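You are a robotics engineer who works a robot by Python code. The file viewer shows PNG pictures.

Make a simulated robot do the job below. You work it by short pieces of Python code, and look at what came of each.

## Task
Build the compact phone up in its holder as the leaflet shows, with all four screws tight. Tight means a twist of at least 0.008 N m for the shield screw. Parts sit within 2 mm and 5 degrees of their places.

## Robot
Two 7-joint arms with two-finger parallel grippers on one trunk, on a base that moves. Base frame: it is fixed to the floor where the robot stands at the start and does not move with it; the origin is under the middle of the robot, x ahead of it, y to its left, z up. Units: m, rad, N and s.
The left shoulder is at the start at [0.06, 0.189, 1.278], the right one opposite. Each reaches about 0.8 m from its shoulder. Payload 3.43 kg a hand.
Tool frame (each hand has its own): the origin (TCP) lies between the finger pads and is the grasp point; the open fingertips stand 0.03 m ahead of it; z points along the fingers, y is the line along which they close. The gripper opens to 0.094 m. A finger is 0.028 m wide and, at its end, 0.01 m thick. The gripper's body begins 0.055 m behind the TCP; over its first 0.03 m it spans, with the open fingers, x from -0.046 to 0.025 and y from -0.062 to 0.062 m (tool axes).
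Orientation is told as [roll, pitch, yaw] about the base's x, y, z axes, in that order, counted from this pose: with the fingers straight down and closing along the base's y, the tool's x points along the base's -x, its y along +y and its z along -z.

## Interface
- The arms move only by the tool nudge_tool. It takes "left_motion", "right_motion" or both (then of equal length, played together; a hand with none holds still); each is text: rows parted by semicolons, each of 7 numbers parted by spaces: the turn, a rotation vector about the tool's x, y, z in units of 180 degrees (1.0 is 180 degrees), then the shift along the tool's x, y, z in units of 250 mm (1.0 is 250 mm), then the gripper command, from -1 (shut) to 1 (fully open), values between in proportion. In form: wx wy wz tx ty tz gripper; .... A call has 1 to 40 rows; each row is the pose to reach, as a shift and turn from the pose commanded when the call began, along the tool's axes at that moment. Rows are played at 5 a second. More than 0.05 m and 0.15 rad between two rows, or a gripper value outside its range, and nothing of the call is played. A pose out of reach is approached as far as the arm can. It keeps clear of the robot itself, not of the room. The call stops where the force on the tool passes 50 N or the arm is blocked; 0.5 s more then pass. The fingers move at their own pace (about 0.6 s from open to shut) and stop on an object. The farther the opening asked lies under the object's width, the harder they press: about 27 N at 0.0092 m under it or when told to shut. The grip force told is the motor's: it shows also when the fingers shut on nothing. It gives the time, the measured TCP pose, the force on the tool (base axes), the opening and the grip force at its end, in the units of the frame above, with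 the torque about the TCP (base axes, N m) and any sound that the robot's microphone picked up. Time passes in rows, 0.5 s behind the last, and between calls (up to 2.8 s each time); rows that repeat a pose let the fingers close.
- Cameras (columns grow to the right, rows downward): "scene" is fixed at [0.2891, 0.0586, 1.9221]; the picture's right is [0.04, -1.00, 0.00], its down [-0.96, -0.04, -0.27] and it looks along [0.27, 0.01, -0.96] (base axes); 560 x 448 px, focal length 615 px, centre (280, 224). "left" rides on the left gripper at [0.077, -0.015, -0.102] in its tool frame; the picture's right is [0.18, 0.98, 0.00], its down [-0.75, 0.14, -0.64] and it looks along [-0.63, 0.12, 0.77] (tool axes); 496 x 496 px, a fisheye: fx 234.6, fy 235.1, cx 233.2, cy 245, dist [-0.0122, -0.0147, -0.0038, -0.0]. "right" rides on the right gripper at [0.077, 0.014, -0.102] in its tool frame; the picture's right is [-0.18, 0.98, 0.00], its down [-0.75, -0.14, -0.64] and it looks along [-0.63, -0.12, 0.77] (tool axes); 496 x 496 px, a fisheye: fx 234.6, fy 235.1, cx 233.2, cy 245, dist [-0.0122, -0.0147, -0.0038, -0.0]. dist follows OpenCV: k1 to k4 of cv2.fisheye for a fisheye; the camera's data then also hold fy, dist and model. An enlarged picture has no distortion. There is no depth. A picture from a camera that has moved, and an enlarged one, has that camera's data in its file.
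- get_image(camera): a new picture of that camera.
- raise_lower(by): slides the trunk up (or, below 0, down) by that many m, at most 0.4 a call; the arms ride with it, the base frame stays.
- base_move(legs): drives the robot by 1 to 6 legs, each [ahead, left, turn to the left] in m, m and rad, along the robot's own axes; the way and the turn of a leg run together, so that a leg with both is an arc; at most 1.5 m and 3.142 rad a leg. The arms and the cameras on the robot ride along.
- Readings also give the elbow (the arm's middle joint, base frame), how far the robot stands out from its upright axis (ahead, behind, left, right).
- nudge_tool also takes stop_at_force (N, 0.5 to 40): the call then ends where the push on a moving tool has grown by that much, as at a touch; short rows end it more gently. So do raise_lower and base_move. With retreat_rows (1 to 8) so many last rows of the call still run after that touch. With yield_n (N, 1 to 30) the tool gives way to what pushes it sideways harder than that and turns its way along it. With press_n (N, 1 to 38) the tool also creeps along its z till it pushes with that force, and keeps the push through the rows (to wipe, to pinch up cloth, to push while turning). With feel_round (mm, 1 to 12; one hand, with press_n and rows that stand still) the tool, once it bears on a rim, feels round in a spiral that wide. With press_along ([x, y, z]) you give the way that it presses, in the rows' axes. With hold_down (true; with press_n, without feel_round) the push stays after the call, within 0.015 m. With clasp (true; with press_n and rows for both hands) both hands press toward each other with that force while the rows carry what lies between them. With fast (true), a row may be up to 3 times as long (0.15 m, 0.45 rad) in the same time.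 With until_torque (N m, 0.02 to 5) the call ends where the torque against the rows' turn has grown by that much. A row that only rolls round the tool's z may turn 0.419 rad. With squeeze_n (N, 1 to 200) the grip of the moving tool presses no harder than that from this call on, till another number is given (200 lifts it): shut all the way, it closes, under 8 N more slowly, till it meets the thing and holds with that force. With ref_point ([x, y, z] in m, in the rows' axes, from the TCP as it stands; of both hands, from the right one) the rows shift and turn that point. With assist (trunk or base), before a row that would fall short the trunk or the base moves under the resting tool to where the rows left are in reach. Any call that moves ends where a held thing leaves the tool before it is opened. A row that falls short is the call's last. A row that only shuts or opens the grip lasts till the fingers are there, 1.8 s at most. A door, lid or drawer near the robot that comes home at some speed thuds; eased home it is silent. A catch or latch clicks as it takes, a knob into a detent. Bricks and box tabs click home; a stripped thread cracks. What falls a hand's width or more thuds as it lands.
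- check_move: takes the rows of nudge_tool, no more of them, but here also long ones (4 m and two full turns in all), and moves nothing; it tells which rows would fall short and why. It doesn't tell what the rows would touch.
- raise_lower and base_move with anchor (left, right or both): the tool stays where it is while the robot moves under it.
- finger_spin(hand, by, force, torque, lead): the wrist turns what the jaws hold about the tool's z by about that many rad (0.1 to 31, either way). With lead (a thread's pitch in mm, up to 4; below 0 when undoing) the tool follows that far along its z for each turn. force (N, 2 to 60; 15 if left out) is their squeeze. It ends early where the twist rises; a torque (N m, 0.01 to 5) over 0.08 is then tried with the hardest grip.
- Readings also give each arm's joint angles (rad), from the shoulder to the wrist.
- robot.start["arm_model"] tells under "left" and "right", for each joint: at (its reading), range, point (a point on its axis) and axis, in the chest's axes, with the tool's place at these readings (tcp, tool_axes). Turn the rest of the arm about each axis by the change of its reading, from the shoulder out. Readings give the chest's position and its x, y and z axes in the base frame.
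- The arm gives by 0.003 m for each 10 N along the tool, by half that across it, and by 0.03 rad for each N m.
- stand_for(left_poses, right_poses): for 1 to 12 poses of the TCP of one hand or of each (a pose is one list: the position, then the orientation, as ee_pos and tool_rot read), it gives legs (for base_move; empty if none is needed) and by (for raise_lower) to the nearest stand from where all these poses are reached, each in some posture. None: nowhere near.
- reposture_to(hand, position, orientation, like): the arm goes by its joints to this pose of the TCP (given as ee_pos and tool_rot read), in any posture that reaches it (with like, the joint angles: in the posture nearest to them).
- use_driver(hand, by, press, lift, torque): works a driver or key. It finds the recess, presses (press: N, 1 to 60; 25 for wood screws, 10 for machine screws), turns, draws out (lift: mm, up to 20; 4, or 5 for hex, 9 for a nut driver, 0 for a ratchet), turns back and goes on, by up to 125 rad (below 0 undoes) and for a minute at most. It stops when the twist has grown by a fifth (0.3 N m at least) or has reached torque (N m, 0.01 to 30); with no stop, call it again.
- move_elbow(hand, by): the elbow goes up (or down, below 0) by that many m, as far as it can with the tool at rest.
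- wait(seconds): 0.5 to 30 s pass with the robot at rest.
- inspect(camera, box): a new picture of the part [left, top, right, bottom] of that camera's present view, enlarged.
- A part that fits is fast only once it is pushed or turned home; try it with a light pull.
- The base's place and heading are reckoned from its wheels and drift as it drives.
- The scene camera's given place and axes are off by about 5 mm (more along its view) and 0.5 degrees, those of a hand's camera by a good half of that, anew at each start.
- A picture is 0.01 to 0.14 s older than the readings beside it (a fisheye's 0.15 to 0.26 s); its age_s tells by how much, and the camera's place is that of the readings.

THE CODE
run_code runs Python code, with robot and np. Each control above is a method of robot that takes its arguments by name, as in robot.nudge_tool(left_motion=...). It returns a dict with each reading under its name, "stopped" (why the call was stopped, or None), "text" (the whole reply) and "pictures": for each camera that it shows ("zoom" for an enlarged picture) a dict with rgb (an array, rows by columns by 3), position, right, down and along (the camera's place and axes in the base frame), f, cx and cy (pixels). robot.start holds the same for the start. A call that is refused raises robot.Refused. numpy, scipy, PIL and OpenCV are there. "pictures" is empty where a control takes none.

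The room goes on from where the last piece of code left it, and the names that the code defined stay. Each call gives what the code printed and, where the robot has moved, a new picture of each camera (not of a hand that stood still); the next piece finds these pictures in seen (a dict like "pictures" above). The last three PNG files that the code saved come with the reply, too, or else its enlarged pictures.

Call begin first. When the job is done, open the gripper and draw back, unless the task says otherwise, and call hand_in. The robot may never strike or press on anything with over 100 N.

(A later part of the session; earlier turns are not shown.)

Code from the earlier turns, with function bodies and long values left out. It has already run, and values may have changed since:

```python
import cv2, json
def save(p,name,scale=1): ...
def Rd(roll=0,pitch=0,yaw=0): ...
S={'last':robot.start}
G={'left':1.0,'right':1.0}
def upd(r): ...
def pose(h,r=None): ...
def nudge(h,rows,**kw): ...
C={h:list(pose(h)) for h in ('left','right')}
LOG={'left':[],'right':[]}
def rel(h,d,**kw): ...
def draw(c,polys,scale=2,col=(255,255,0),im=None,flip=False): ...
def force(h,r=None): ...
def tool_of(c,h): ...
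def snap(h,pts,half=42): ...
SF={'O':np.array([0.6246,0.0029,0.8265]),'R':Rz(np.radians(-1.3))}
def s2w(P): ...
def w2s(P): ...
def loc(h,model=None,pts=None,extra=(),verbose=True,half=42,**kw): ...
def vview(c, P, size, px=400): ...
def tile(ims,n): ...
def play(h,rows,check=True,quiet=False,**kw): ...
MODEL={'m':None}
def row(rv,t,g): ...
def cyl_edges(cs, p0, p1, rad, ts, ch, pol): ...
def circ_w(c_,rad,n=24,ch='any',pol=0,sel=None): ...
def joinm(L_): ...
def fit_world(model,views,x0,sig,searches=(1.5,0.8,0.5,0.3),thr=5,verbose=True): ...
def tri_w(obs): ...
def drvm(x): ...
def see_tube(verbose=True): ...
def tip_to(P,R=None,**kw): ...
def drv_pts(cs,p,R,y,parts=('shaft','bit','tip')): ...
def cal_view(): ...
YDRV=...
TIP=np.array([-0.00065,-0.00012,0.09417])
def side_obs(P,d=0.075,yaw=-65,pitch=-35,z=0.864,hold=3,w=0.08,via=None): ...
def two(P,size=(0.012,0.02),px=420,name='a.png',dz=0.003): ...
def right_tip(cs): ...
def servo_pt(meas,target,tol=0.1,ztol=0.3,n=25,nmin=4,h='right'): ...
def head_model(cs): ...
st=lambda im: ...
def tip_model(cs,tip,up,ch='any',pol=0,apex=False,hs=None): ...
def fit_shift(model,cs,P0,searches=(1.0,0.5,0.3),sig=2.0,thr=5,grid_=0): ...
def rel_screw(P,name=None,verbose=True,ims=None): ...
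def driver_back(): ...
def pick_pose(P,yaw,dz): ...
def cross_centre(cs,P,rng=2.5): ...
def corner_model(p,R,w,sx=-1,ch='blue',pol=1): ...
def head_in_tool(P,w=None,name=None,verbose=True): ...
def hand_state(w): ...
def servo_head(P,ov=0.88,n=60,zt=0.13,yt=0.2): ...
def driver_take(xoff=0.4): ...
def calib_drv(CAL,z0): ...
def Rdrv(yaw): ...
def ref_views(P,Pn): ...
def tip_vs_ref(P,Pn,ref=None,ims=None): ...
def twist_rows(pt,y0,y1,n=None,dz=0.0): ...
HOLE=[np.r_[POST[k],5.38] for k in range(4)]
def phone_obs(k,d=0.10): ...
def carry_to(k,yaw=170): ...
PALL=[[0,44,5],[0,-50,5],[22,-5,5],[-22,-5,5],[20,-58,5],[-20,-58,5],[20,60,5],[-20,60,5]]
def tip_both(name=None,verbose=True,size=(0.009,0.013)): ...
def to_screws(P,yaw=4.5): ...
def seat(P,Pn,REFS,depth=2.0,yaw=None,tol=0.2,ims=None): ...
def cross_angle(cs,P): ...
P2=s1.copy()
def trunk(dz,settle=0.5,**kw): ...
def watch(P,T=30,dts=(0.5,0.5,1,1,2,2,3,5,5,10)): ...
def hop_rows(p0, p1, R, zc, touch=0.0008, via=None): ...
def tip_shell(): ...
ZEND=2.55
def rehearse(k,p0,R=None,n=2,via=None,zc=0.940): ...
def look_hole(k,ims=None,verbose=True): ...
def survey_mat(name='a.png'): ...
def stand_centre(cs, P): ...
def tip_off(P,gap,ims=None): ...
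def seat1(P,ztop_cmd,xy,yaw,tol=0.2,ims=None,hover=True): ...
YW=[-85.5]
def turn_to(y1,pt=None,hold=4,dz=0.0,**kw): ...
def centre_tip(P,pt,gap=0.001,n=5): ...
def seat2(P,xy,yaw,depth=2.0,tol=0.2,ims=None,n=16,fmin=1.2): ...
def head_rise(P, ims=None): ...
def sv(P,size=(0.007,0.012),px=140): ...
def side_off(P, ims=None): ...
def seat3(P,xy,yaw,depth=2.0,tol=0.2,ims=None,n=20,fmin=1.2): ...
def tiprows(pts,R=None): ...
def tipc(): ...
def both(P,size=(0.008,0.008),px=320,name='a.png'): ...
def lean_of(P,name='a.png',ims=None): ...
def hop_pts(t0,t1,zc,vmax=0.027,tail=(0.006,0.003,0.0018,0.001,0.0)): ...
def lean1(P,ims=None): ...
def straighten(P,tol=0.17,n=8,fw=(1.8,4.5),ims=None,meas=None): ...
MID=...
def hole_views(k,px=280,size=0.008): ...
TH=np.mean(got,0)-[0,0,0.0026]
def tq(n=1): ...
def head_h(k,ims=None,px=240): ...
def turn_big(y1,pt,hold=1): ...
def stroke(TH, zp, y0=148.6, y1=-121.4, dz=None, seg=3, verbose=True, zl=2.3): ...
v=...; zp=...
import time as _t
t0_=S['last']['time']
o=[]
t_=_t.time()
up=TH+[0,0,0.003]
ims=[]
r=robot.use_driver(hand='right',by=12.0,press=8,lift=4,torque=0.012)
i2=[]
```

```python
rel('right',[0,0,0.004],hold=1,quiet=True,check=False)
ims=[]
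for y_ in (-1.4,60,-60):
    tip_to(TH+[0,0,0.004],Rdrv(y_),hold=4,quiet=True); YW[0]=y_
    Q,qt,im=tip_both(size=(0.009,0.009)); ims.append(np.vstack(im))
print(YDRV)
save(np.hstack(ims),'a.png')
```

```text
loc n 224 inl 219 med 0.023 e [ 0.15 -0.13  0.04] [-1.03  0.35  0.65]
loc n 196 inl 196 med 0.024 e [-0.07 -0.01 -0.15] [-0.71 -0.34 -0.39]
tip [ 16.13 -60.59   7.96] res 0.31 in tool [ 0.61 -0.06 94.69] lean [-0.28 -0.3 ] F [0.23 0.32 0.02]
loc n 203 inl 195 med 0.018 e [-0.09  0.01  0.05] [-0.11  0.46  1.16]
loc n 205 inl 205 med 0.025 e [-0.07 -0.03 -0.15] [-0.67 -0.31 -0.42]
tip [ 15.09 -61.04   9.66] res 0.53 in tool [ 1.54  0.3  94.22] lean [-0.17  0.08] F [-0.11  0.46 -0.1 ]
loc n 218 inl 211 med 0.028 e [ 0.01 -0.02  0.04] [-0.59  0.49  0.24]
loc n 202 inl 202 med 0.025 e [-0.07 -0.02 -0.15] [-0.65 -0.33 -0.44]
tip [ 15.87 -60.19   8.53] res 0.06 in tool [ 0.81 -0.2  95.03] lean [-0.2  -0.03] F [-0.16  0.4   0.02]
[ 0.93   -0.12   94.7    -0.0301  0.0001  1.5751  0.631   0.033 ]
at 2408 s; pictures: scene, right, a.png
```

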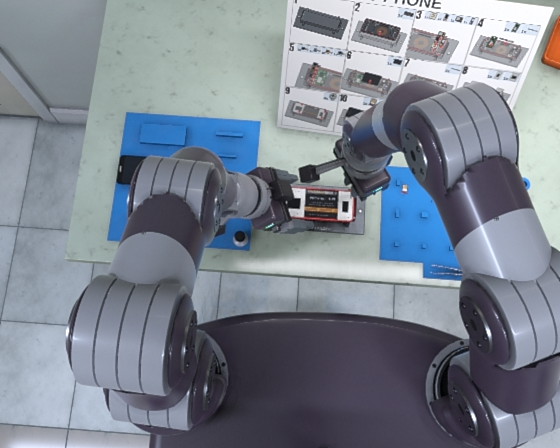

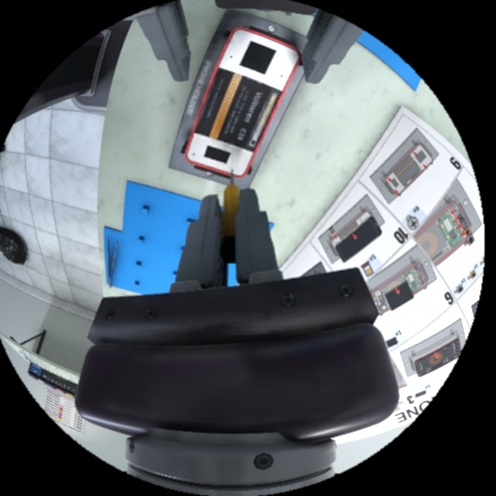

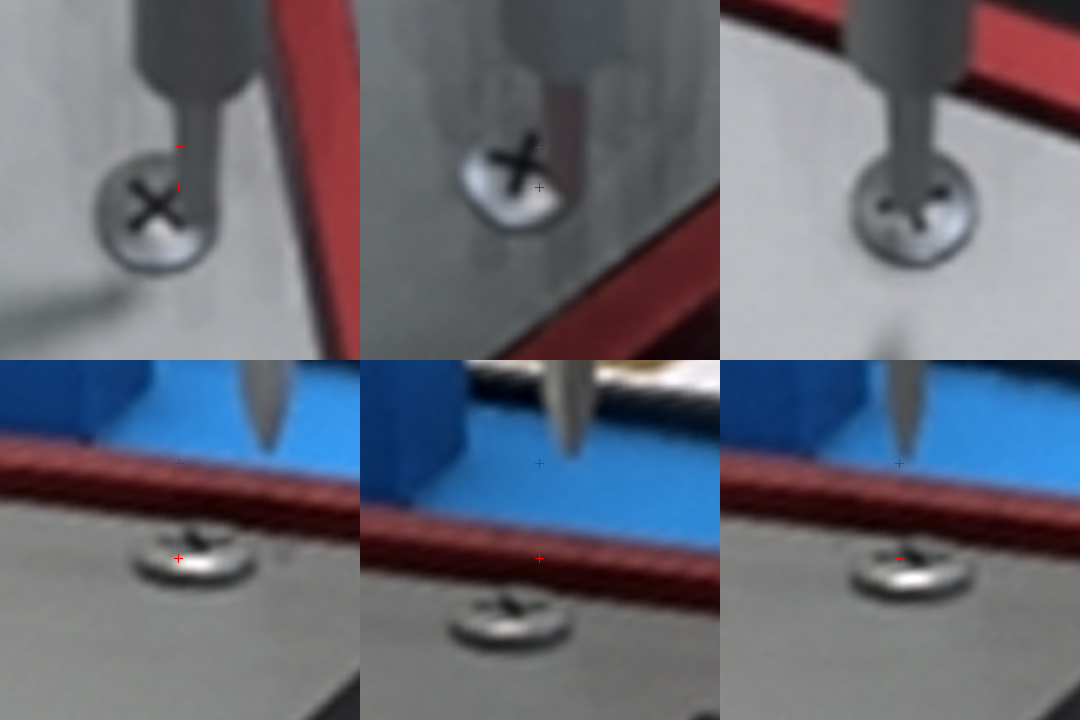

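```python
def recal(Pc,yaws=(-1.4,-90,90),z0=None,name='a.png'):
    CALx=[]; ims=[]
    for y_ in yaws:
        turn_big(y_,Pc,hold=4); pt=tipc()
        c1=loc('right',MODEL['m'],pts=PALL,extra=[pt],verbose=False); c2=loc('left',MODEL['m'],pts=PALL,extra=[pt+[0,0,0.012]],verbose=False); CALx.append((c1[-1:],c2[-1:]))
    for it in range(2): calib_drv(CALx,YDRV[2] if z0 is None else z0)
    for a_,b_ in CALx:
        t1,up=right_tip(a_); t2,v=fit_shift(lambda q:tip_model(b_,q,up),b_,t1,(0.4,0.3),grid_=2); print('left sees tip off by',((t2-t1)*1e3).round(2))
        ims.append(np.vstack([np.array(draw(vview(cs,t1+[0,0,0.004],(0.012,0.016),240),[[t1],[t1+up*0.005],[t1+up*0.011]],1,(255,0,0))) for cs in (a_,b_)]))
    save(np.hstack(ims),name); return CALx
YDRV[0]=2.9; YDRV[3]=-0.051; TIP[:]=YDRV[:3]*1e-3
Pc=s2w([12,-52,5.4+5]); tip_to(tipc()+[0,0,0.002],hold=0,quiet=True); tip_to(Pc,Rdrv(YW[0]),hold=1,quiet=True)
CALx=recal(Pc,(-60,-1.4,90),z0=94.6)
```

```text
x [-0.06 -0.    0.01  0.01  0.06 -0.    0.01  3.83] inl [(39, 41), (42, 42), (31, 33)] sd [0.   0.   0.03 0.02 0.01 0.02 0.04 0.41]
[ 3.1142 -0.0507 94.6    -0.0557 -0.0005] [0.0707 0.0114 0.    ]
x [-0.05  0.    0.02 -0.02 -0.02 -0.02 -0.08  4.38] inl [(39, 41), (41, 42), (18, 18)] sd [0.   0.   0.04 0.02 0.03 0.02 0.06 0.51]
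[ 3.069  -0.0627 94.6    -0.0535  0.0011] [0.064 0.017 0.   ]
left sees tip off by [ 0.04 -0.09  0.29]
left sees tip off by [ 0.13 -0.01  0.15]
left sees tip off by [ 0.07 -0.04  0.17]
at 2416 s; pictures: scene, right, a.png
```

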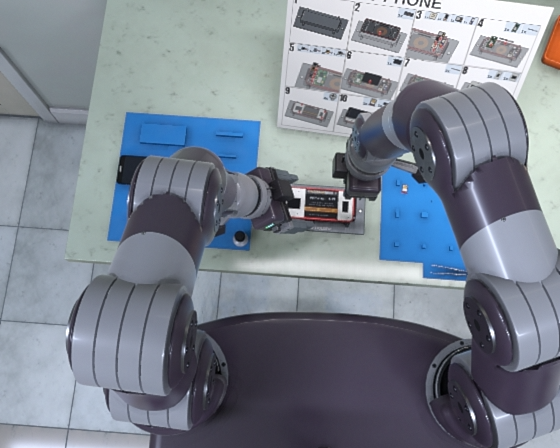

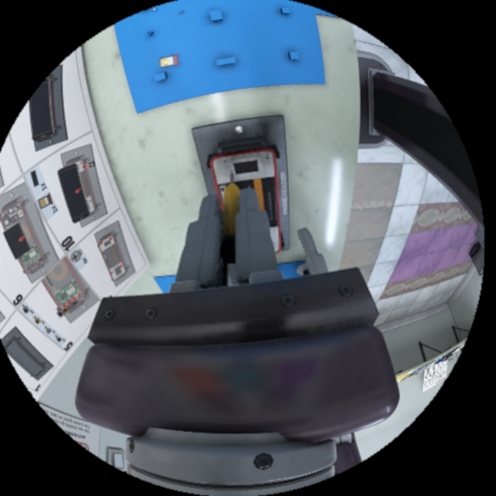

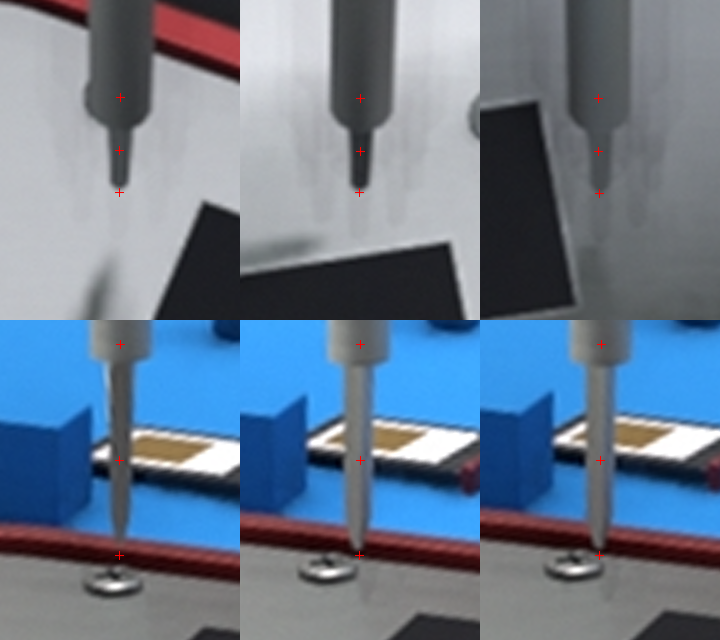

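```python
def cross_at(k,zh,ims=None):
    H=s2w(HOLE[k]+[0,0,zh]); c1=loc('right',MODEL['m'],pts=PALL,extra=[H],verbose=False); s=cross_centre(c1,H,rng=1.0); a=cross_angle(c1,s)
    if ims is not None: ims.append(np.array(draw(vview(c1[-1:],s,(0.005,0.005),160),[[s]],1,(255,0,0))))
    return a,w2s(s)-HOLE[k]
def centre_hole(k,TH,z,n=4):
    got=[]; t=TH+[0,0,z*1e-3]
    for j in range(n):
        play('right',tiprows([t+[0,0,0.001]]*2+[t]*5),check=False,quiet=True)
        e=tip_shell()-HOLE[k]; got.append(tipc()-SF['R']@(e-[0,0,z])*1e-3); t=np.mean(got,0)
    print('centre',t-[0,0,z*1e-3],'sd',(np.std(got,0)*1e3).round(2)); return t-[0,0,z*1e-3]
def mesh(ims=None):
    pt=tipc(); a_=snap('right',[pt]); t1,up=right_tip(a_); P=t1+[0,0,0.0008]; a=cross_angle(a_,P)
    if ims is not None: ims.append(vview(a_,P,(0.005,0.005),110)['rgb'])
    return (a-YW[0]+45)%90-45
tip_to(TH+[0,0,0.007],hold=3,quiet=True); turn_big(0,TH+[0,0,0.007],hold=4)
ims=[]; ang,off=cross_at(2,1.1,ims); print(ang,off)
TH=centre_hole(2,TH,2.4)
y0=ang+90*np.floor((160-ang)/90); print(y0)
turn_big(y0,TH+[0,0,0.0024],hold=2)
for z in (0.6,-0.1,-0.6):
    play('right',tiprows([TH+[0,0,z*1e-3]]*5),check=False,quiet=True); print(z,force('right'))
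    if force('right')[2]>2: break
print('mesh',mesh(ims)); head_h(2,ims,px=160)
ims[1]=cv2.resize(ims[1],(160,160)); save(np.hstack(ims),'a.png')
```

```text
32.643644617740456 [-0.0275  0.0045  1.1   ]
centre [ 0.6393 -0.0573  0.8322] sd [0.03 0.23 0.18]
122.64364461774045
0.6 [ 0.15 -0.27 -0.33]
-0.1 [ 0.05 -0.43  1.89]
-0.6 [ 0.06 -0.65  2.14]
mesh 43.77938968769297
at 2433 s; pictures: scene, right, a.png
```

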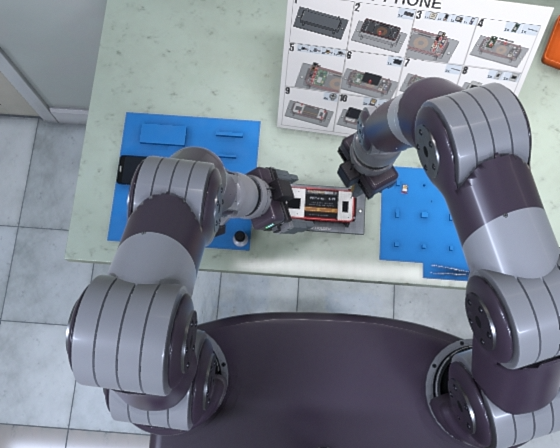

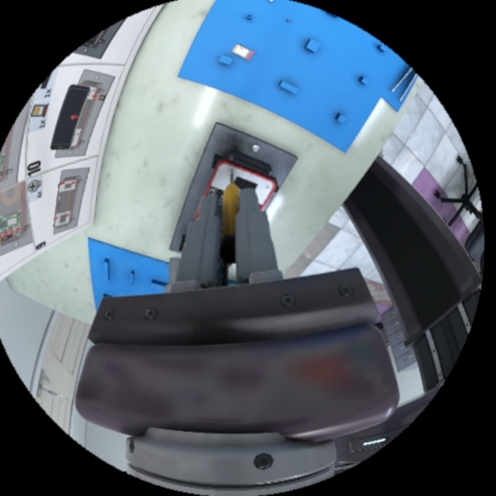

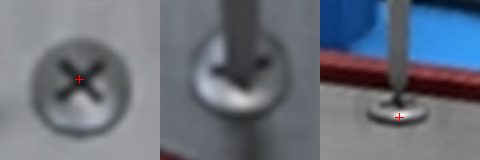

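```python
H=s2w(HOLE[2]); _,c1,c2=hole_views(2)
t1,up=right_tip(c1); print(w2s(t1)-HOLE[2], YW[0])
v1=vview(c1[-1:],H+[0,0,0.001],(0.006,0.006),450); v2=vview(c2[-1:],H+[0,0,0.001],(0.006,0.006),450)
Pq=H+[0,0,0.0011]; lines=[[Pq,Pq+0.0014*np.array([np.cos(np.radians(YW[0]+a)),np.sin(np.radians(YW[0]+a)),0])] for a in (0,90,180,270)]
save(np.hstack([np.array(draw(v1,lines+[[t1]],1,(255,0,0))),v2['rgb']]),'a.png'); print(cross_angle(c1,Pq))
```

```text
[ 0.2526 -0.608   0.3522] 122.64364461774045
33.383766962385714
at 2433 s; pictures: a.png
```

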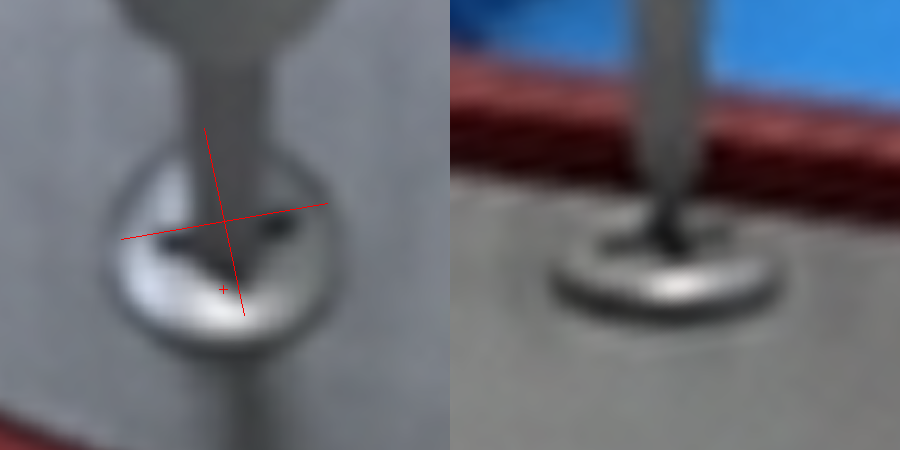

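```python
def seat_hole(k,t,ztip,press=2.5,tol=0.3,n=8,verbose=True):
    # t: commanded tip place for the hole top (updated copy is returned); ztip: expected height of the seated tip
    t=t.copy()
    for j in range(n):
        zp=(ztip-press/2.6)*1e-3
        play('right',tiprows([t+[0,0,ztip*1e-3+0.0011]]*3+[t+[0,0,zp]]*6),check=False,quiet=True)
        e=tip_shell()-HOLE[k]; f=force('right')
        if verbose: print('  seat',e.round(2),f)
        if np.linalg.norm(e[:2])<tol and f[2]>0.5*press: return True,t,e
        t[:2]-=(0.8 if j==0 else 0.4)*(SF['R']@e*1e-3)[:2]
    return False,t,e
def mesh(k,zh,ims=None):
    Pq=s2w(HOLE[k]+[0,0,zh]); c1=loc('right',MODEL['m'],pts=PALL,extra=[Pq],verbose=False); a=cross_angle(c1,Pq); e=w2s(right_tip(c1)[0])-HOLE[k]
    if ims is not None:
        lines=[[Pq+0.0011*u,Pq+0.0016*u] for u in [np.array([np.cos(np.radians(YW[0]+a_)),np.sin(np.radians(YW[0]+a_)),0]) for a_ in (0,90,180,270)]]
        ims.append(np.array(draw(vview(c1[-1:],Pq,(0.0045,0.0045),130),lines,1,(255,0,0))))
    return round((a-YW[0]+45)%90-45,1),e.round(2)
TH2=TH+np.array([-0.0002,0.0005,0])
ok,TH2,e=seat_hole(2,TH2,0.25)
ims=[]; print(mesh(2,0.9,ims))
if ok:
    for j in range(8):
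        r=turn_to(YW[0]-30,dz=-0.00003,hold=3,check=False); m=mesh(2,0.9,ims); f=force('right'); print(round(YW[0]),m,f,r['right_wrist_torque'][2])
        if abs(m[0])>18 or f[2]>5: break
save(tile([{'rgb':i} for i in ims],5) if False else np.hstack(ims),'a.png')
```

```text
seat [ 0.16  0.02 -0.08] [-0.24 -0.24  1.69]
(np.float64(1.4), array([ 0.16,  0.02, -0.07]))
93 (np.float64(9.4), array([ 0.01,  0.02, -0.1 ])) [ 0.02 -0.14  2.59] -0.05
63 (np.float64(37.8), array([ 0.02, -0.  , -0.08])) [ 0.4  -0.73  2.77] -0.02
at 2438 s; pictures: scene, right, a.png
```

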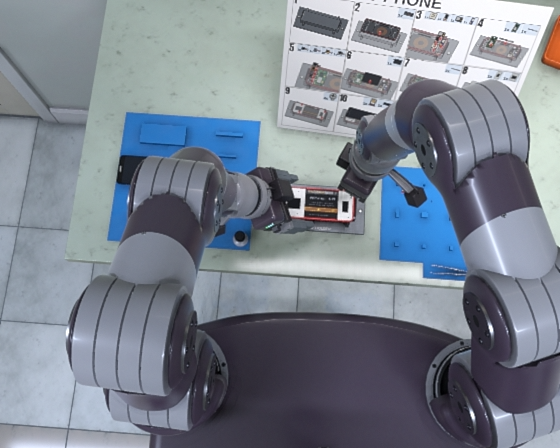

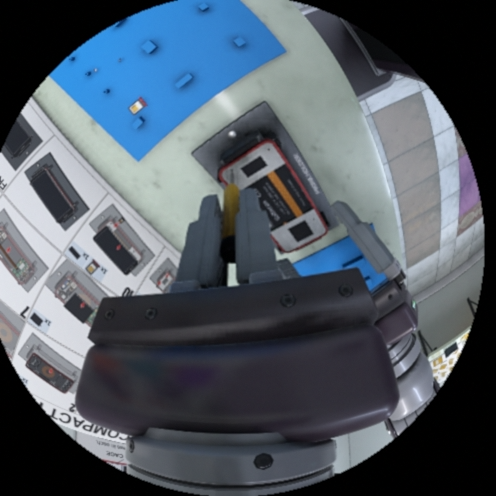

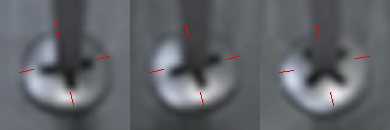

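```python
def torq(n=30):
    o=[];F=[]
    for _ in range(n):
        r=nudge('left',[row(np.zeros(3),np.zeros(3),G['left'])]); o.append(r['right_wrist_torque']); F.append(r['right_force'])
    o=np.array(o); F=np.array(F); lever=C['right'][1]@TIP; tz=o[:,2]
    corr=np.cross(lever,F.mean(0))[2]
    print('Tz %.4f +- %.4f (side-force part %.4f) F'%(tz.mean(),tz.std()/np.sqrt(n),corr),F.mean(0).round(2),'first/second half',tz[:n//2].mean().round(4),tz[n//2:].mean().round(4)); return tz.mean()-corr
t_=_t.time(); t0_=S['last']['time']
torq(50); print(_t.time()-t_,S['last']['time']-t0_)
ims=[]; print(mesh(2,0.75,ims)); head_h(2,ims,px=130); save(cv2.resize(np.hstack(ims),None,fx=2.5,fy=2.5),'a.png')
```

```text
Tz -0.0020 +- 0.0033 (side-force part -0.0006) F [ 0.09 -0.53  2.5 ] first/second half 0.0044 -0.0084
80.54175567626953 15.0
(np.float64(37.1), array([-0.02,  0.06, -0.16]))
at 2453 s; pictures: scene, a.png
```

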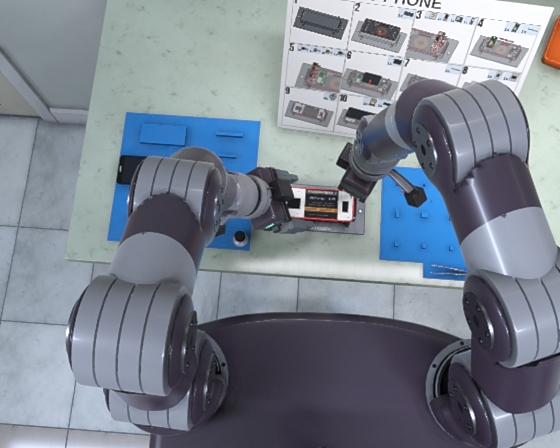

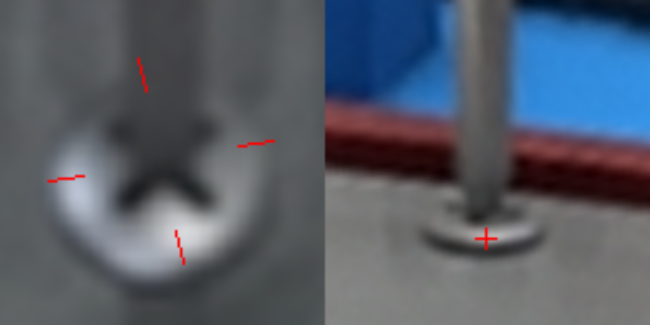

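```python
def scr_angle(k,zh=0.75):
    Pq=s2w(HOLE[k]+[0,0,zh]); c1=loc('right',MODEL['m'],pts=PALL,extra=[Pq],verbose=False); return cross_angle(c1,Pq),w2s(right_tip(c1)[0])-HOLE[k]
def sweep(k,t,ztip,press,ya,steps=8,dy=6,ims=None,nq=0):
    up=t+[0,0,ztip*1e-3+0.0016]; play('right',tiprows([up]*3),check=False,quiet=True); turn_big(ya,up,hold=1)
    ok,t,e=seat_hole(k,t,ztip,press=press); out=[]
    if not ok: return t,out
    for j in range(steps):
        r=turn_to(YW[0]-dy,hold=2,check=False); lag,e=mesh(k,0.75,ims); f=force('right'); out.append((YW[0],lag,(YW[0]+lag)%90,e[2],f[2],r['right_wrist_torque'][2]))
        print('yaw %.1f lag %.1f screw %.1f tipz %.2f Fz %.2f Tz %.2f'%out[-1],e[:2],f[:2],r.get('sound',''))
    return t,out
ims=[]; a0=YW[0]+37.5
TH2,out=sweep(2,TH2,-0.15,5.0,a0,ims=ims)
save(np.hstack(ims),'a.png')
```

```text
seat [ 0.01  0.15 -0.2 ] [-0.86 -0.51  4.65]
yaw 94.1 lag 0.6 screw 4.7 tipz -0.16 Fz 5.46 Tz 0.02 [0.   0.12] [-0.43 -0.68] 
yaw 88.1 lag 1.9 screw 0.0 tipz -0.25 Fz 5.02 Tz -0.01 [0.04 0.1 ] [-0.15 -0.21] 
yaw 82.1 lag 5.8 screw 87.9 tipz -0.18 Fz 4.88 Tz 0.00 [0.07 0.17] [-0.45 -0.52] 
yaw 76.1 lag 13.0 screw 89.1 tipz -0.33 Fz 4.59 Tz 0.02 [0.13 0.2 ] [-0.77  0.  ] 
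yaw 70.1 lag 18.3 screw 88.4 tipz -0.03 Fz 4.53 Tz 0.00 [0.07 0.08] [-0.33 -0.3 ] 
yaw 64.1 lag 25.3 screw 89.4 tipz -0.03 Fz 5.23 Tz 0.05 [0.08 0.08] [-0.62 -0.43] 
yaw 58.1 lag 31.5 screw 89.6 tipz 0.18 Fz 4.58 Tz 0.02 [0.06 0.02] [-0.04 -0.23] 
yaw 52.1 lag 37.6 screw 89.7 tipz -0.00 Fz 4.76 Tz 0.01 [0.11 0.06] [ 0.15 -0.22]
at 2463 s; pictures: scene, right, a.png
```

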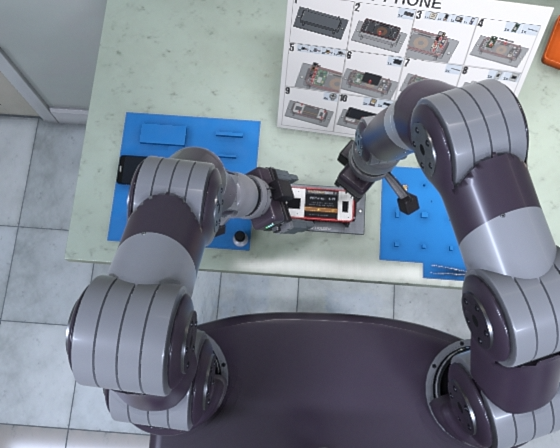

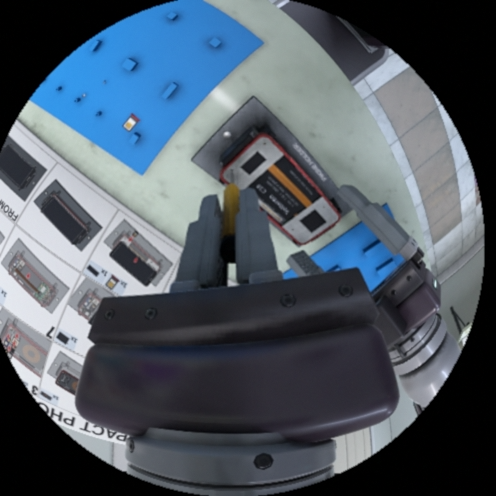

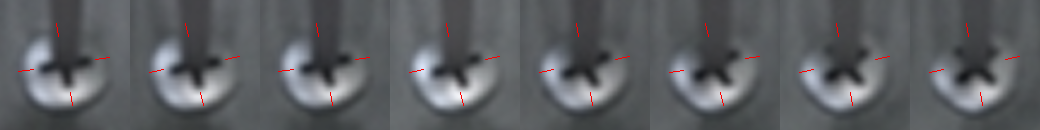

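```python
def drive_to_lag(k,t,ztip,press,ya,lagmax=8,dy=4,ims=None,steps=14):
    up=t+[0,0,ztip*1e-3+0.0016]; play('right',tiprows([up]*3),check=False,quiet=True); turn_big(ya,up,hold=1)
    ok,t,e=seat_hole(k,t,ztip,press=press); out=[]
    if not ok: return t,out
    for j in range(steps):
        r=turn_to(YW[0]-dy,hold=2,check=False); lag,e=mesh(k,0.75,ims); f=force('right'); out.append((YW[0],lag,(YW[0]+lag)%90,e[2],f[2],r['right_wrist_torque'][2]))
        print('yaw %.1f lag %.1f screw %.1f tipz %.2f Fz %.2f Tz %.2f'%out[-1],e[:2],f[:2])
        if abs(lag)>lagmax: break
    return t,out
ims=[]
TH2,out=drive_to_lag(2,TH2,-0.2,9.0,89.5,ims=ims)
torq(60); print(mesh(2,0.75,ims))
save(np.hstack(ims),'a.png')
```

```text
seat [ 0.13  0.2  -0.34] [-1.41  0.4   7.89]
yaw 85.5 lag 2.5 screw 88.0 tipz -0.51 Fz 9.64 Tz 0.01 [0.22 0.29] [-1.17  0.54]
yaw 81.5 lag 5.3 screw 86.8 tipz -0.29 Fz 9.90 Tz 0.00 [ 0.26 -0.  ] [-1.47 -0.64]
yaw 77.5 lag 10.0 screw 87.5 tipz -0.37 Fz 9.78 Tz 0.08 [0.31 0.15] [-1.4  -1.03]
Tz 0.0050 +- 0.0027 (side-force part 0.0025) F [-1.41 -0.67  9.49] first/second half 0.0067 0.0033
(np.float64(11.2), array([ 0.55,  0.56, -0.36]))
at 2487 s; pictures: scene, right, a.png
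```

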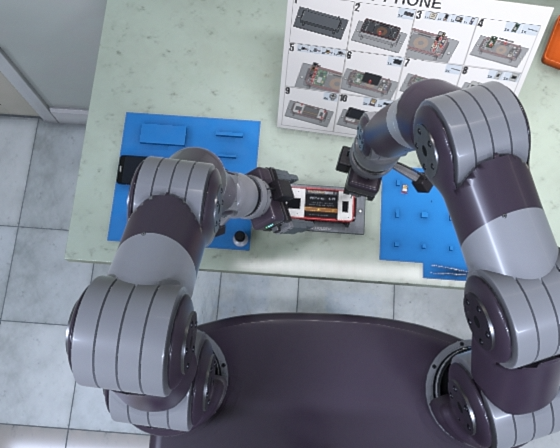

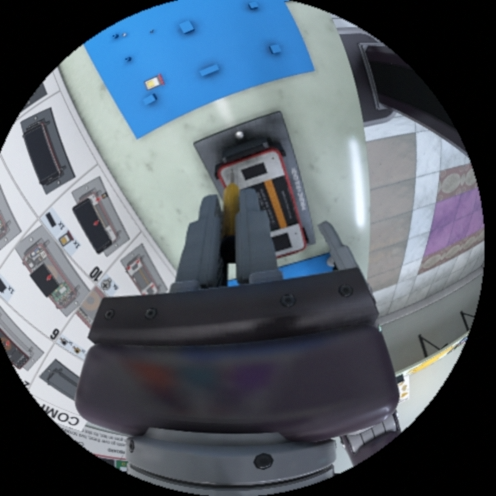

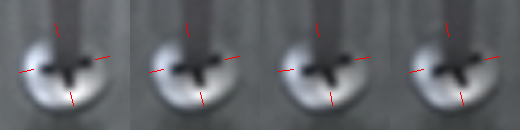

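```python
TQL=[]
def slow_sweep(k,total,dy=0.6,every=9,ims=None,tag=None,lag0=0.0):
    pt=tipc(); n=int(round(total/dy)); y_0=YW[0]; o=[]
    for j in range(n):
        y_=YW[0]-dy; R=Rdrv(y_); r=play('right',[(pt-R@TIP,R,-1.0)],check=False,quiet=True); YW[0]=y_
        F=np.array(r['right_force']); lever=R@TIP; o.append((lag0+y_0-y_,r['right_wrist_torque'][2]-np.cross(lever,F)[2],F[2],F[0],F[1]))
        if (j+1)%every==0:
            lag,e=mesh(k,0.75,ims); a=np.array(o[-every:]); print('yaw %.1f lag %.1f screw %.1f'%(y_,lag,(y_+lag)%90),e,'T %.4f'%a[:,1].mean(),'F',a[:,[3,4,2]].mean(0).round(1))
        if F[2]>25: print('force'); break
    TQL.append((tag,np.array(o))); return np.array(o)
ims=[]
o=slow_sweep(2,37.8,ims=ims,tag=9.5,lag0=10)
print(o[:,1].mean(),o[:,1].std()/np.sqrt(len(o)))
save(np.hstack(ims),'a.png')
```

```text
yaw 72.1 lag 16.7 screw 88.8 [ 0.51  0.39 -0.12] T 0.0198 F [-1.1  0.4  9.2]
yaw 66.7 lag 21.5 screw 88.2 [ 0.43  0.34 -0.36] T 0.0274 F [-0.7  0.5  7.8]
yaw 61.3 lag 28.1 screw 89.4 [ 0.66  0.6  -0.3 ] T 0.0230 F [-1.1  0.6  8.8]
yaw 55.9 lag 31.4 screw 87.3 [ 0.72  0.48 -0.39] T 0.0173 F [-1.3  0.4  7.3]
yaw 50.5 lag 38.9 screw 89.4 [ 0.81  0.64 -0.31] T 0.0361 F [-1.2  0.7  9.2]
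yaw 45.1 lag 42.9 screw 88.0 [ 1.03  0.57 -0.37] T 0.0298 F [-0.9  0.8  7.2]
yaw 39.7 lag -41.6 screw 88.1 [ 1.12  0.76 -0.26] T 0.0258 F [-1.   0.4  7.5]
0.025604445507060952 0.0026957717055111946
at 2516 s; pictures: scene, right, a.png
```

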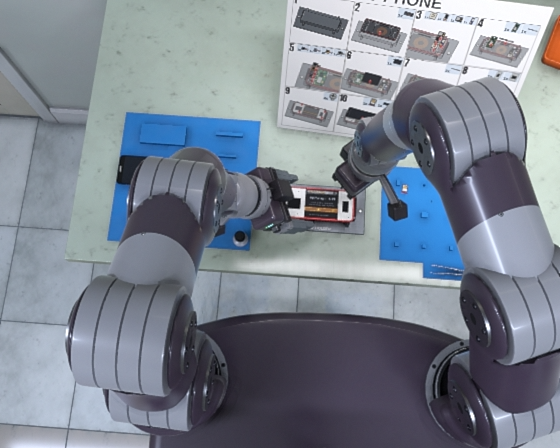

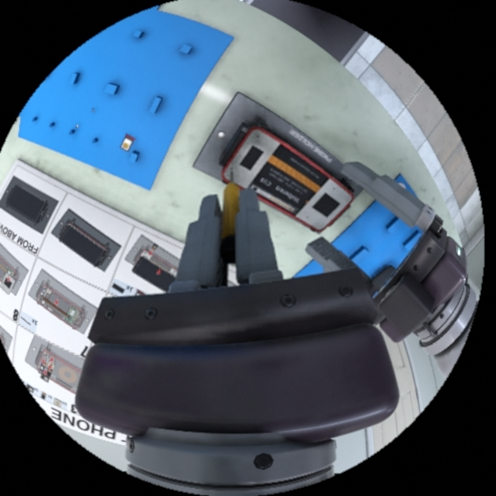

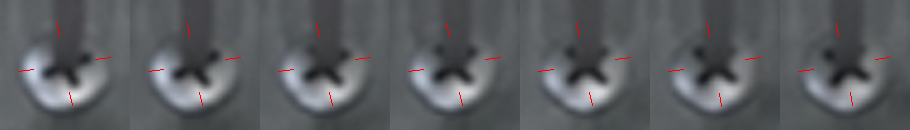

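```python
ims=[]
def bit_view(cs,P,size=(0.005,0.014),px=130): return vview(cs,P+[0,0,0.005],size,px)['rgb']
_,c1,c2=hole_views(2); ims.append(bit_view(c2[-1:],s2w(HOLE[2])))
up=TH2+[0,0,0.003]; play('right',tiprows([tipc()+[0,0,0.002],tipc()+[0,0,0.004],up]+[up]*3),check=False)
y_s=YW[0]
for dy in (0,15,30,45,60,75,90):
    if dy: turn_to(y_s+dy,pt=up,hold=3)
    b_=snap('left',[up+[0,0,0.010]]); ims.append(bit_view(b_,up-[0,0,0.001]))
save(np.hstack(ims),'a.png')
r=robot.inspect(camera='right',box=[190,150,280,270]); save(r['pictures']['zoom']['rgb'],'b.png')
```

```text
right at [ 0.6376 -0.0581  0.9299] [ 0.1 -3.1 39.7] err [ 1.3 -0.5 -1.4] [ 0.2  0.2 -0.1] F [-0.07, 0.03, -0.28] w 0.0127 gf 26.4
at 2524 s; pictures: scene, right, a.png, b.png
```

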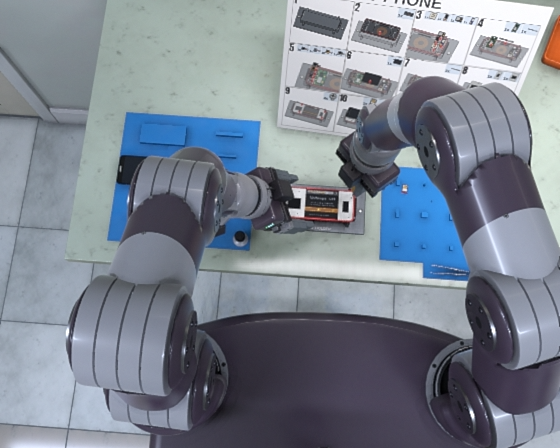

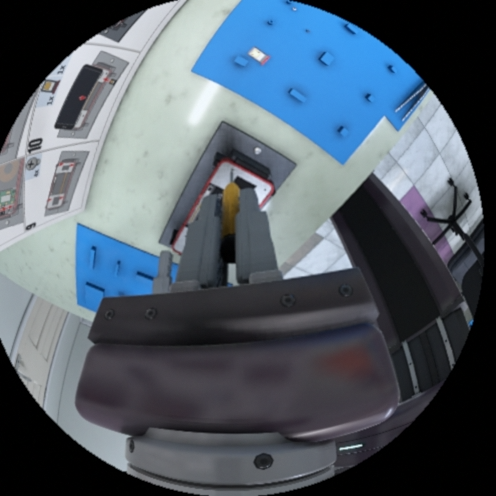

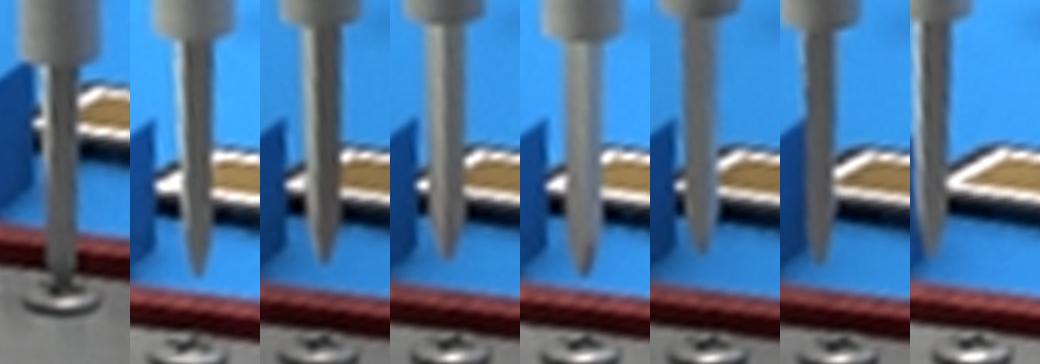

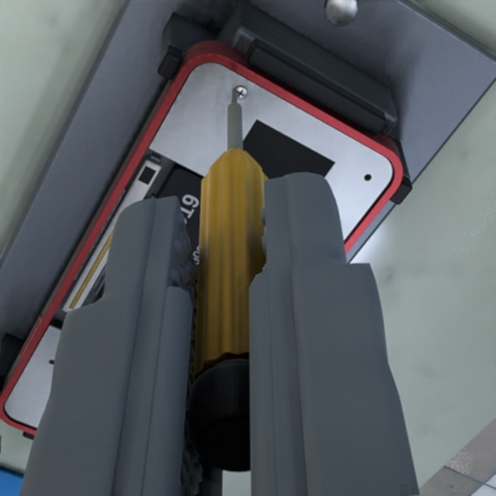

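```python
YDRV[0]+=1.2; YDRV[3]-=0.0125; TIP[:]=YDRV[:3]*1e-3
tip_to(tipc()+[0,0,0.002],hold=0,quiet=True); tip_to(Pc,Rdrv(YW[0]),hold=1,quiet=True)
CALx=recal(Pc,(60,-1.4,-70),z0=94.45)
ims=[]; print(cross_at(2,0.75,ims))
```

```text
x [-0.07 -0.    0.05 -0.02  0.01  2.56 -0.05 -0.01] inl [(41, 41), (29, 30), (39, 40)] sd [0.   0.   0.03 0.02 0.03 0.04 0.03 0.02]
[ 6.2103  0.312  94.45   -0.0686 -0.0018] [2.3004 0.4129 0.    ]
x [-0.07 -0.   -0.   -0.02 -0.02 -0.02 -0.02 -0.03] inl [(41, 41), (41, 42), (39, 39)] sd [0.   0.   0.03 0.02 0.03 0.02 0.03 0.02]
[ 6.2633  0.3461 94.45   -0.0676 -0.0028] [2.4761 0.4438 0.    ]
left sees tip off by [1.49 0.51 0.05]
left sees tip off by [1.49 0.29 0.65]
left sees tip off by [-0.23 -0.4   0.84]
(np.float64(-42.2558824246595), array([0.3901, 0.9687, 0.75  ]))
at 2534 s; pictures: scene, right, a.png
```

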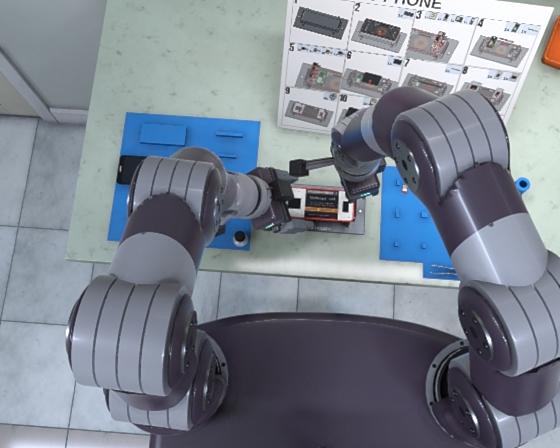

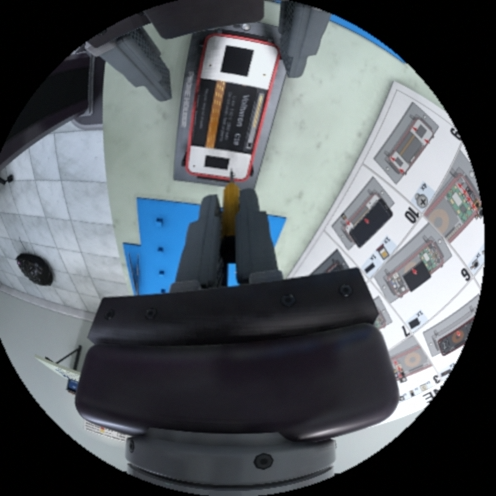

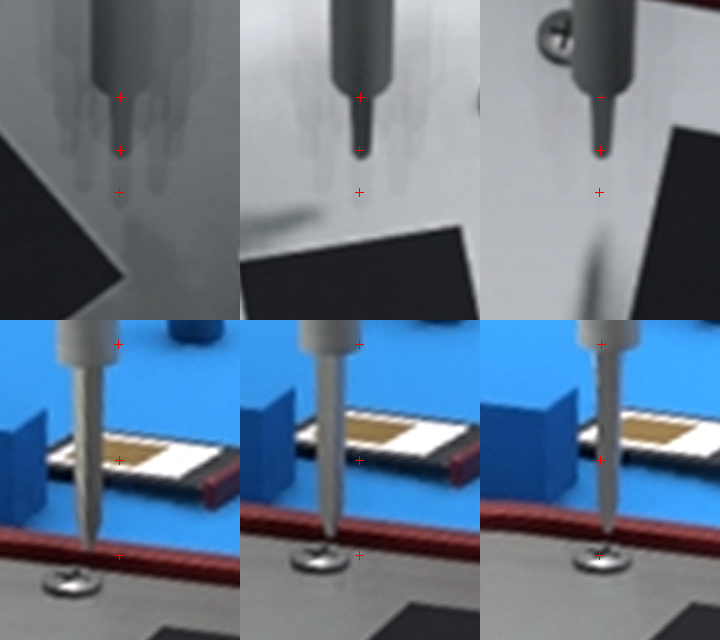

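```python
YDRV[:3]=[4.45,0.0,94.45]; TIP[:]=YDRV[:3]*1e-3
for it in range(2): calib_drv(CALx[1:],94.4)
ims=[]
for a_,b_ in CALx:
    t1,up=right_tip(a_); t2,v=fit_shift(lambda q:tip_model(b_,q,up),b_,t1,(0.4,0.3),grid_=2); print('left sees tip off by',((t2-t1)*1e3).round(2))
    ims.append(np.vstack([np.array(draw(vview(cs,t1+[0,0,0.004],(0.012,0.016),240),[[t1],[t1+up*0.005],[t1+up*0.011]],1,(255,0,0))) for cs in (a_,b_)]))
save(np.hstack(ims),'a.png')
```

```text
x [-0.07 -0.   -0.01 -0.03  0.01 -0.02] inl [(40, 41), (39, 40)] sd [0.   0.   0.04 0.02 0.04 0.02]
[ 7.6638  0.5991 94.4    -0.0666 -0.0021] [3.2073 0.5902 0.    ]
x [-0.07 -0.    0.03 -0.02 -0.01 -0.01] inl [(41, 42), (40, 40)] sd [0.   0.   0.04 0.02 0.04 0.02]
[ 6.1241  0.4847 94.4    -0.0691 -0.0029] [0.1908 0.0346 0.    ]
left sees tip off by [1.46 0.5  0.05]
left sees tip off by [1.3  0.24 0.62]
left sees tip off by [-0.37 -0.41  0.74]
at 2534 s; pictures: a.png
```

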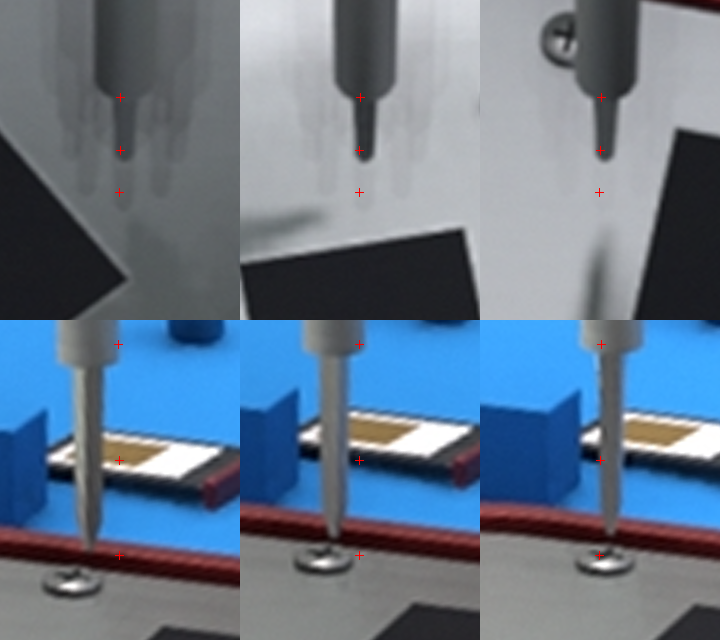

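```python
def tip_refit(CALx,z0,name='a.png'):
    T=[]
    for a_,b_ in CALx:
        p,R=tool_of(a_[0],'right'); t1,up=right_tip(a_); t1f,v=fit_shift(lambda q:tip_model(a_,q,up),a_,t1,(0.5,0.4,0.3),thr=3)
        q=(t1f-p)@R*1e3; vt=v@R; T.append(q+vt*(z0-q[2])/vt[2])
    print(np.round(T,2)); YDRV[:3]=np.median(T,0); TIP[:]=YDRV[:3]*1e-3; ims=[]
    for a_,b_ in CALx:
        t1,up=right_tip(a_); t2,v=fit_shift(lambda q:tip_model(b_,q,up),b_,t1,(0.4,0.3),grid_=2); print('left sees tip off by',((t2-t1)*1e3).round(2))
        ims.append(np.vstack([np.array(draw(vview(cs,t1+[0,0,0.004],(0.012,0.016),240),[[t1],[t1+up*0.005],[t1+up*0.011]],1,(255,0,0))) for cs in (a_,b_)]))
    if name: save(np.hstack(ims),name)
YDRV[:3]=[4.56,-0.05,94.3]; YDRV[3:5]=[-0.0676,-0.0005]; TIP[:]=YDRV[:3]*1e-3
tip_refit(CALx,94.2); print(YDRV)
```

```text
[[ 4.65 -0.03 94.2 ]
 [ 4.63  0.   94.2 ]
 [ 4.6   0.   94.2 ]]
left sees tip off by [ 0.12  0.07 -0.06]
left sees tip off by [0.12 0.01 0.09]
left sees tip off by [-0.03 -0.04  0.09]
[ 4.6346  0.0002 94.2    -0.0676 -0.0005  1.5751  0.631   0.033 ]
at 2534 s; pictures: a.png
```

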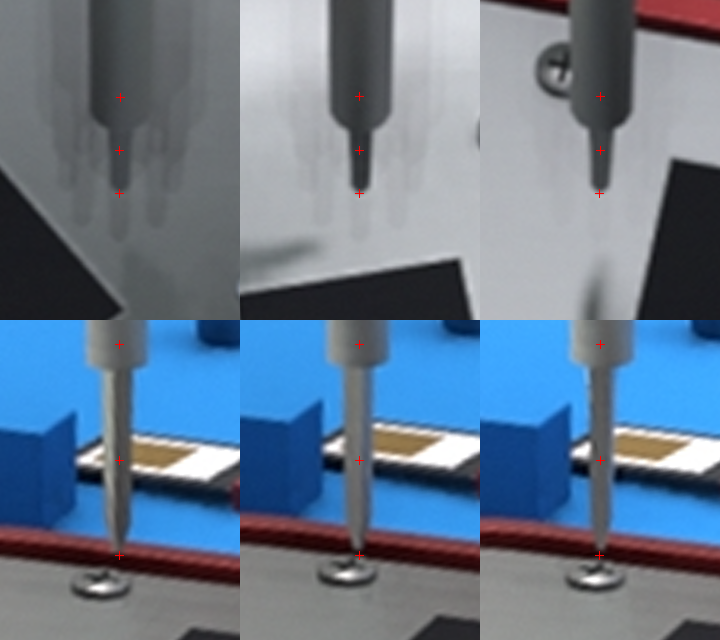

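```python
TLAND={}
def rehearse2(k,yaw,start,n=2,zc=0.8445):
    R=Rdrv(yaw); t1=TLAND.get(k,s2w(HOLE[k]+[0,0,ZEND])+[0.0013,-0.001,0.0004]); got=[]
    for i in range(n):
        tip_to(np.r_[tipc()[:2],zc+0.002],hold=0,quiet=True); tip_to(np.r_[start[:2],zc+0.002],R,hold=0,quiet=True); YW[0]=yaw
        s0=np.array(start); tip_to(s0+[0,0,0.004],hold=1,quiet=True)
        play('right',tiprows(hop_pts(s0,t1,zc)[1:]+[t1]*4),quiet=True)
        for j in range(3):
            if j: t=np.mean(got,0); play('right',tiprows([t+[0,0,0.0018]]*3+[t+[0,0,0.001]]+[t]*5),check=False,quiet=True)
            e=tip_shell()-HOLE[k]-[0,0,ZEND]; got.append(tipc()-SF['R']@e*1e-3); print('  ',j,e.round(2))
        t1=np.mean(got,0)
    TLAND[k]=t1; print('TLAND',t1,(np.std(got,0)*1e3).round(2))
tip_to(np.r_[tipc()[:2],0.8465],hold=0,quiet=True); turn_big(4.7,tipc())
side_obs(s2w(HOLE[3]),d=0.112,yaw=-70,pitch=-36,z=0.876,via=0.89)
rehearse2(3,4.7,MID)
ims=[]; look_hole(3,ims); save(np.hstack(ims),'a.png')
tip_to(np.r_[tipc()[:2],0.85],hold=0,quiet=True); tip_to(np.r_[P2[:2],0.85],hold=0,quiet=True)
side_obs(P2,d=0.08,via=0.905)
tip_to(np.r_[P2[:2],0.8135],hold=4,step=0.012)
a_=snap('right',[P2]); s=cross_centre(a_,P2); print(s,cross_angle(a_,s)); P2[:2]=s[:2]
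d,s1=rel_screw(P2,'b.png')
```

```text
0 [ 1.13 -0.74 -0.46]
   1 [ 0.28 -0.25  0.25]
   2 [ 0.17  0.43 -0.19]
   0 [ 0.17 -0.06  0.57]
   1 [-0.09  0.04 -0.36]
   2 [-0.16  0.25 -0.4 ]
TLAND [ 0.6009 -0.0528  0.8351] [0.13 0.19 0.3 ]
tip-hole [-0.18  0.27  2.34] right only [-0.17  0.25  2.16] F [-0.1   0.08 -0.11]
right at [ 0.6689 -0.2272  0.9078] [-0.  -3.9  4.7] err [-1.1 -1.7 -1. ] [ 0.3 -0.1 -0.6] F [0.17, -0.01, -0.61] w 0.0127 gf 27.0
[ 0.671  -0.226   0.8071] 4.967324973458792
 tip-head [ 0.33 -2.46  4.55] res 0.04 F [ 0.17 -0.01 -0.61]
at 2567 s; pictures: scene, right, left, a.png, b.png
```

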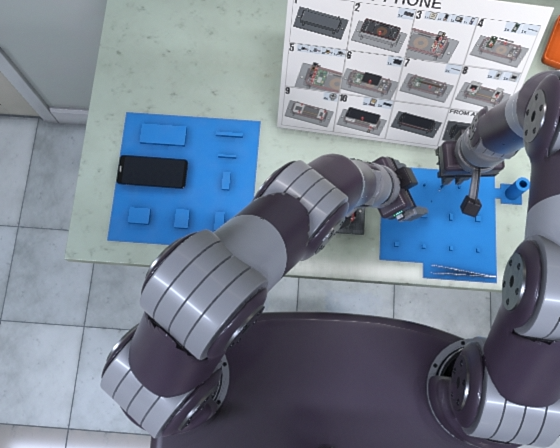

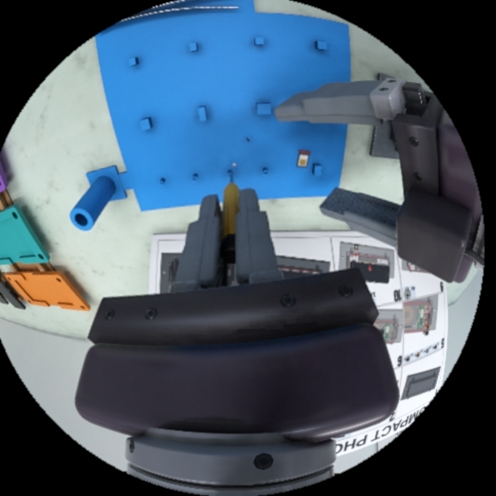

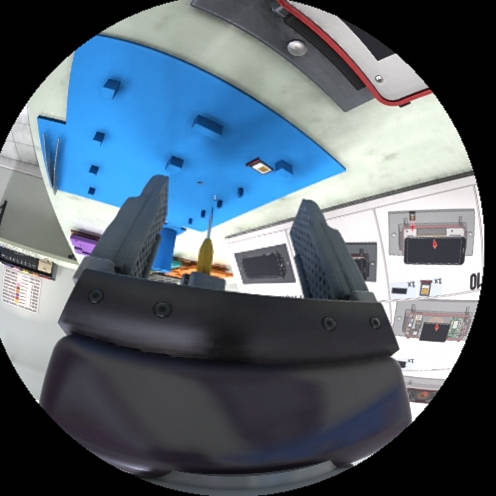

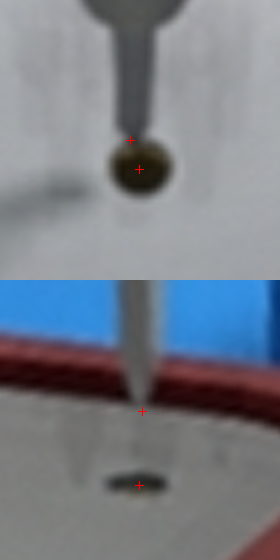

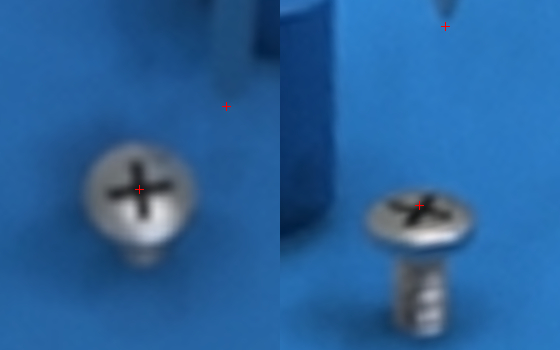

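```python
def hover_on(P,gap=2.0,n=6,ims=None):
    got=[]
    for j in range(n):
        d,_=rel_screw(P,ims=ims if j==n-1 else None); got.append(tipc()-d); t=np.mean(got[1:] if j else got,0)
        if j<n-1: play('right',tiprows([t+[0,0,gap*1e-3+0.001]]*2+[t+[0,0,gap*1e-3]]*6),check=False,quiet=True)
    print('top cmd',t,'sd',(np.std(got[1:],0)*1e3).round(2)); return t
ims=[]; TP2=hover_on(P2,ims=ims); save(np.hstack(ims),'a.png')
```

```text
tip-head [ 0.33 -2.46  4.57] res 0.04 F [ 0.17 -0.01 -0.61]
 tip-head [-0.08  1.13  2.12] res 0.01 F [-0.17  0.23 -0.4 ]
 tip-head [-0.19  0.26  3.04] res 0.08 F [ 0.13 -0.15  0.17]
 tip-head [0.56 0.62 1.73] res 0.07 F [-0.14 -0.1  -0.23]
 tip-head [ 0.42 -0.03  2.12] res 0.09 F [-0.02 -0.26 -0.63]
 tip-head [0.33 0.14 3.01] res 0.09 F [ 0.12  0.01 -0.07]
top cmd [ 0.6701 -0.2261  0.8081] sd [0.3  0.25 0.53]
at 2576 s; pictures: scene, a.png
```

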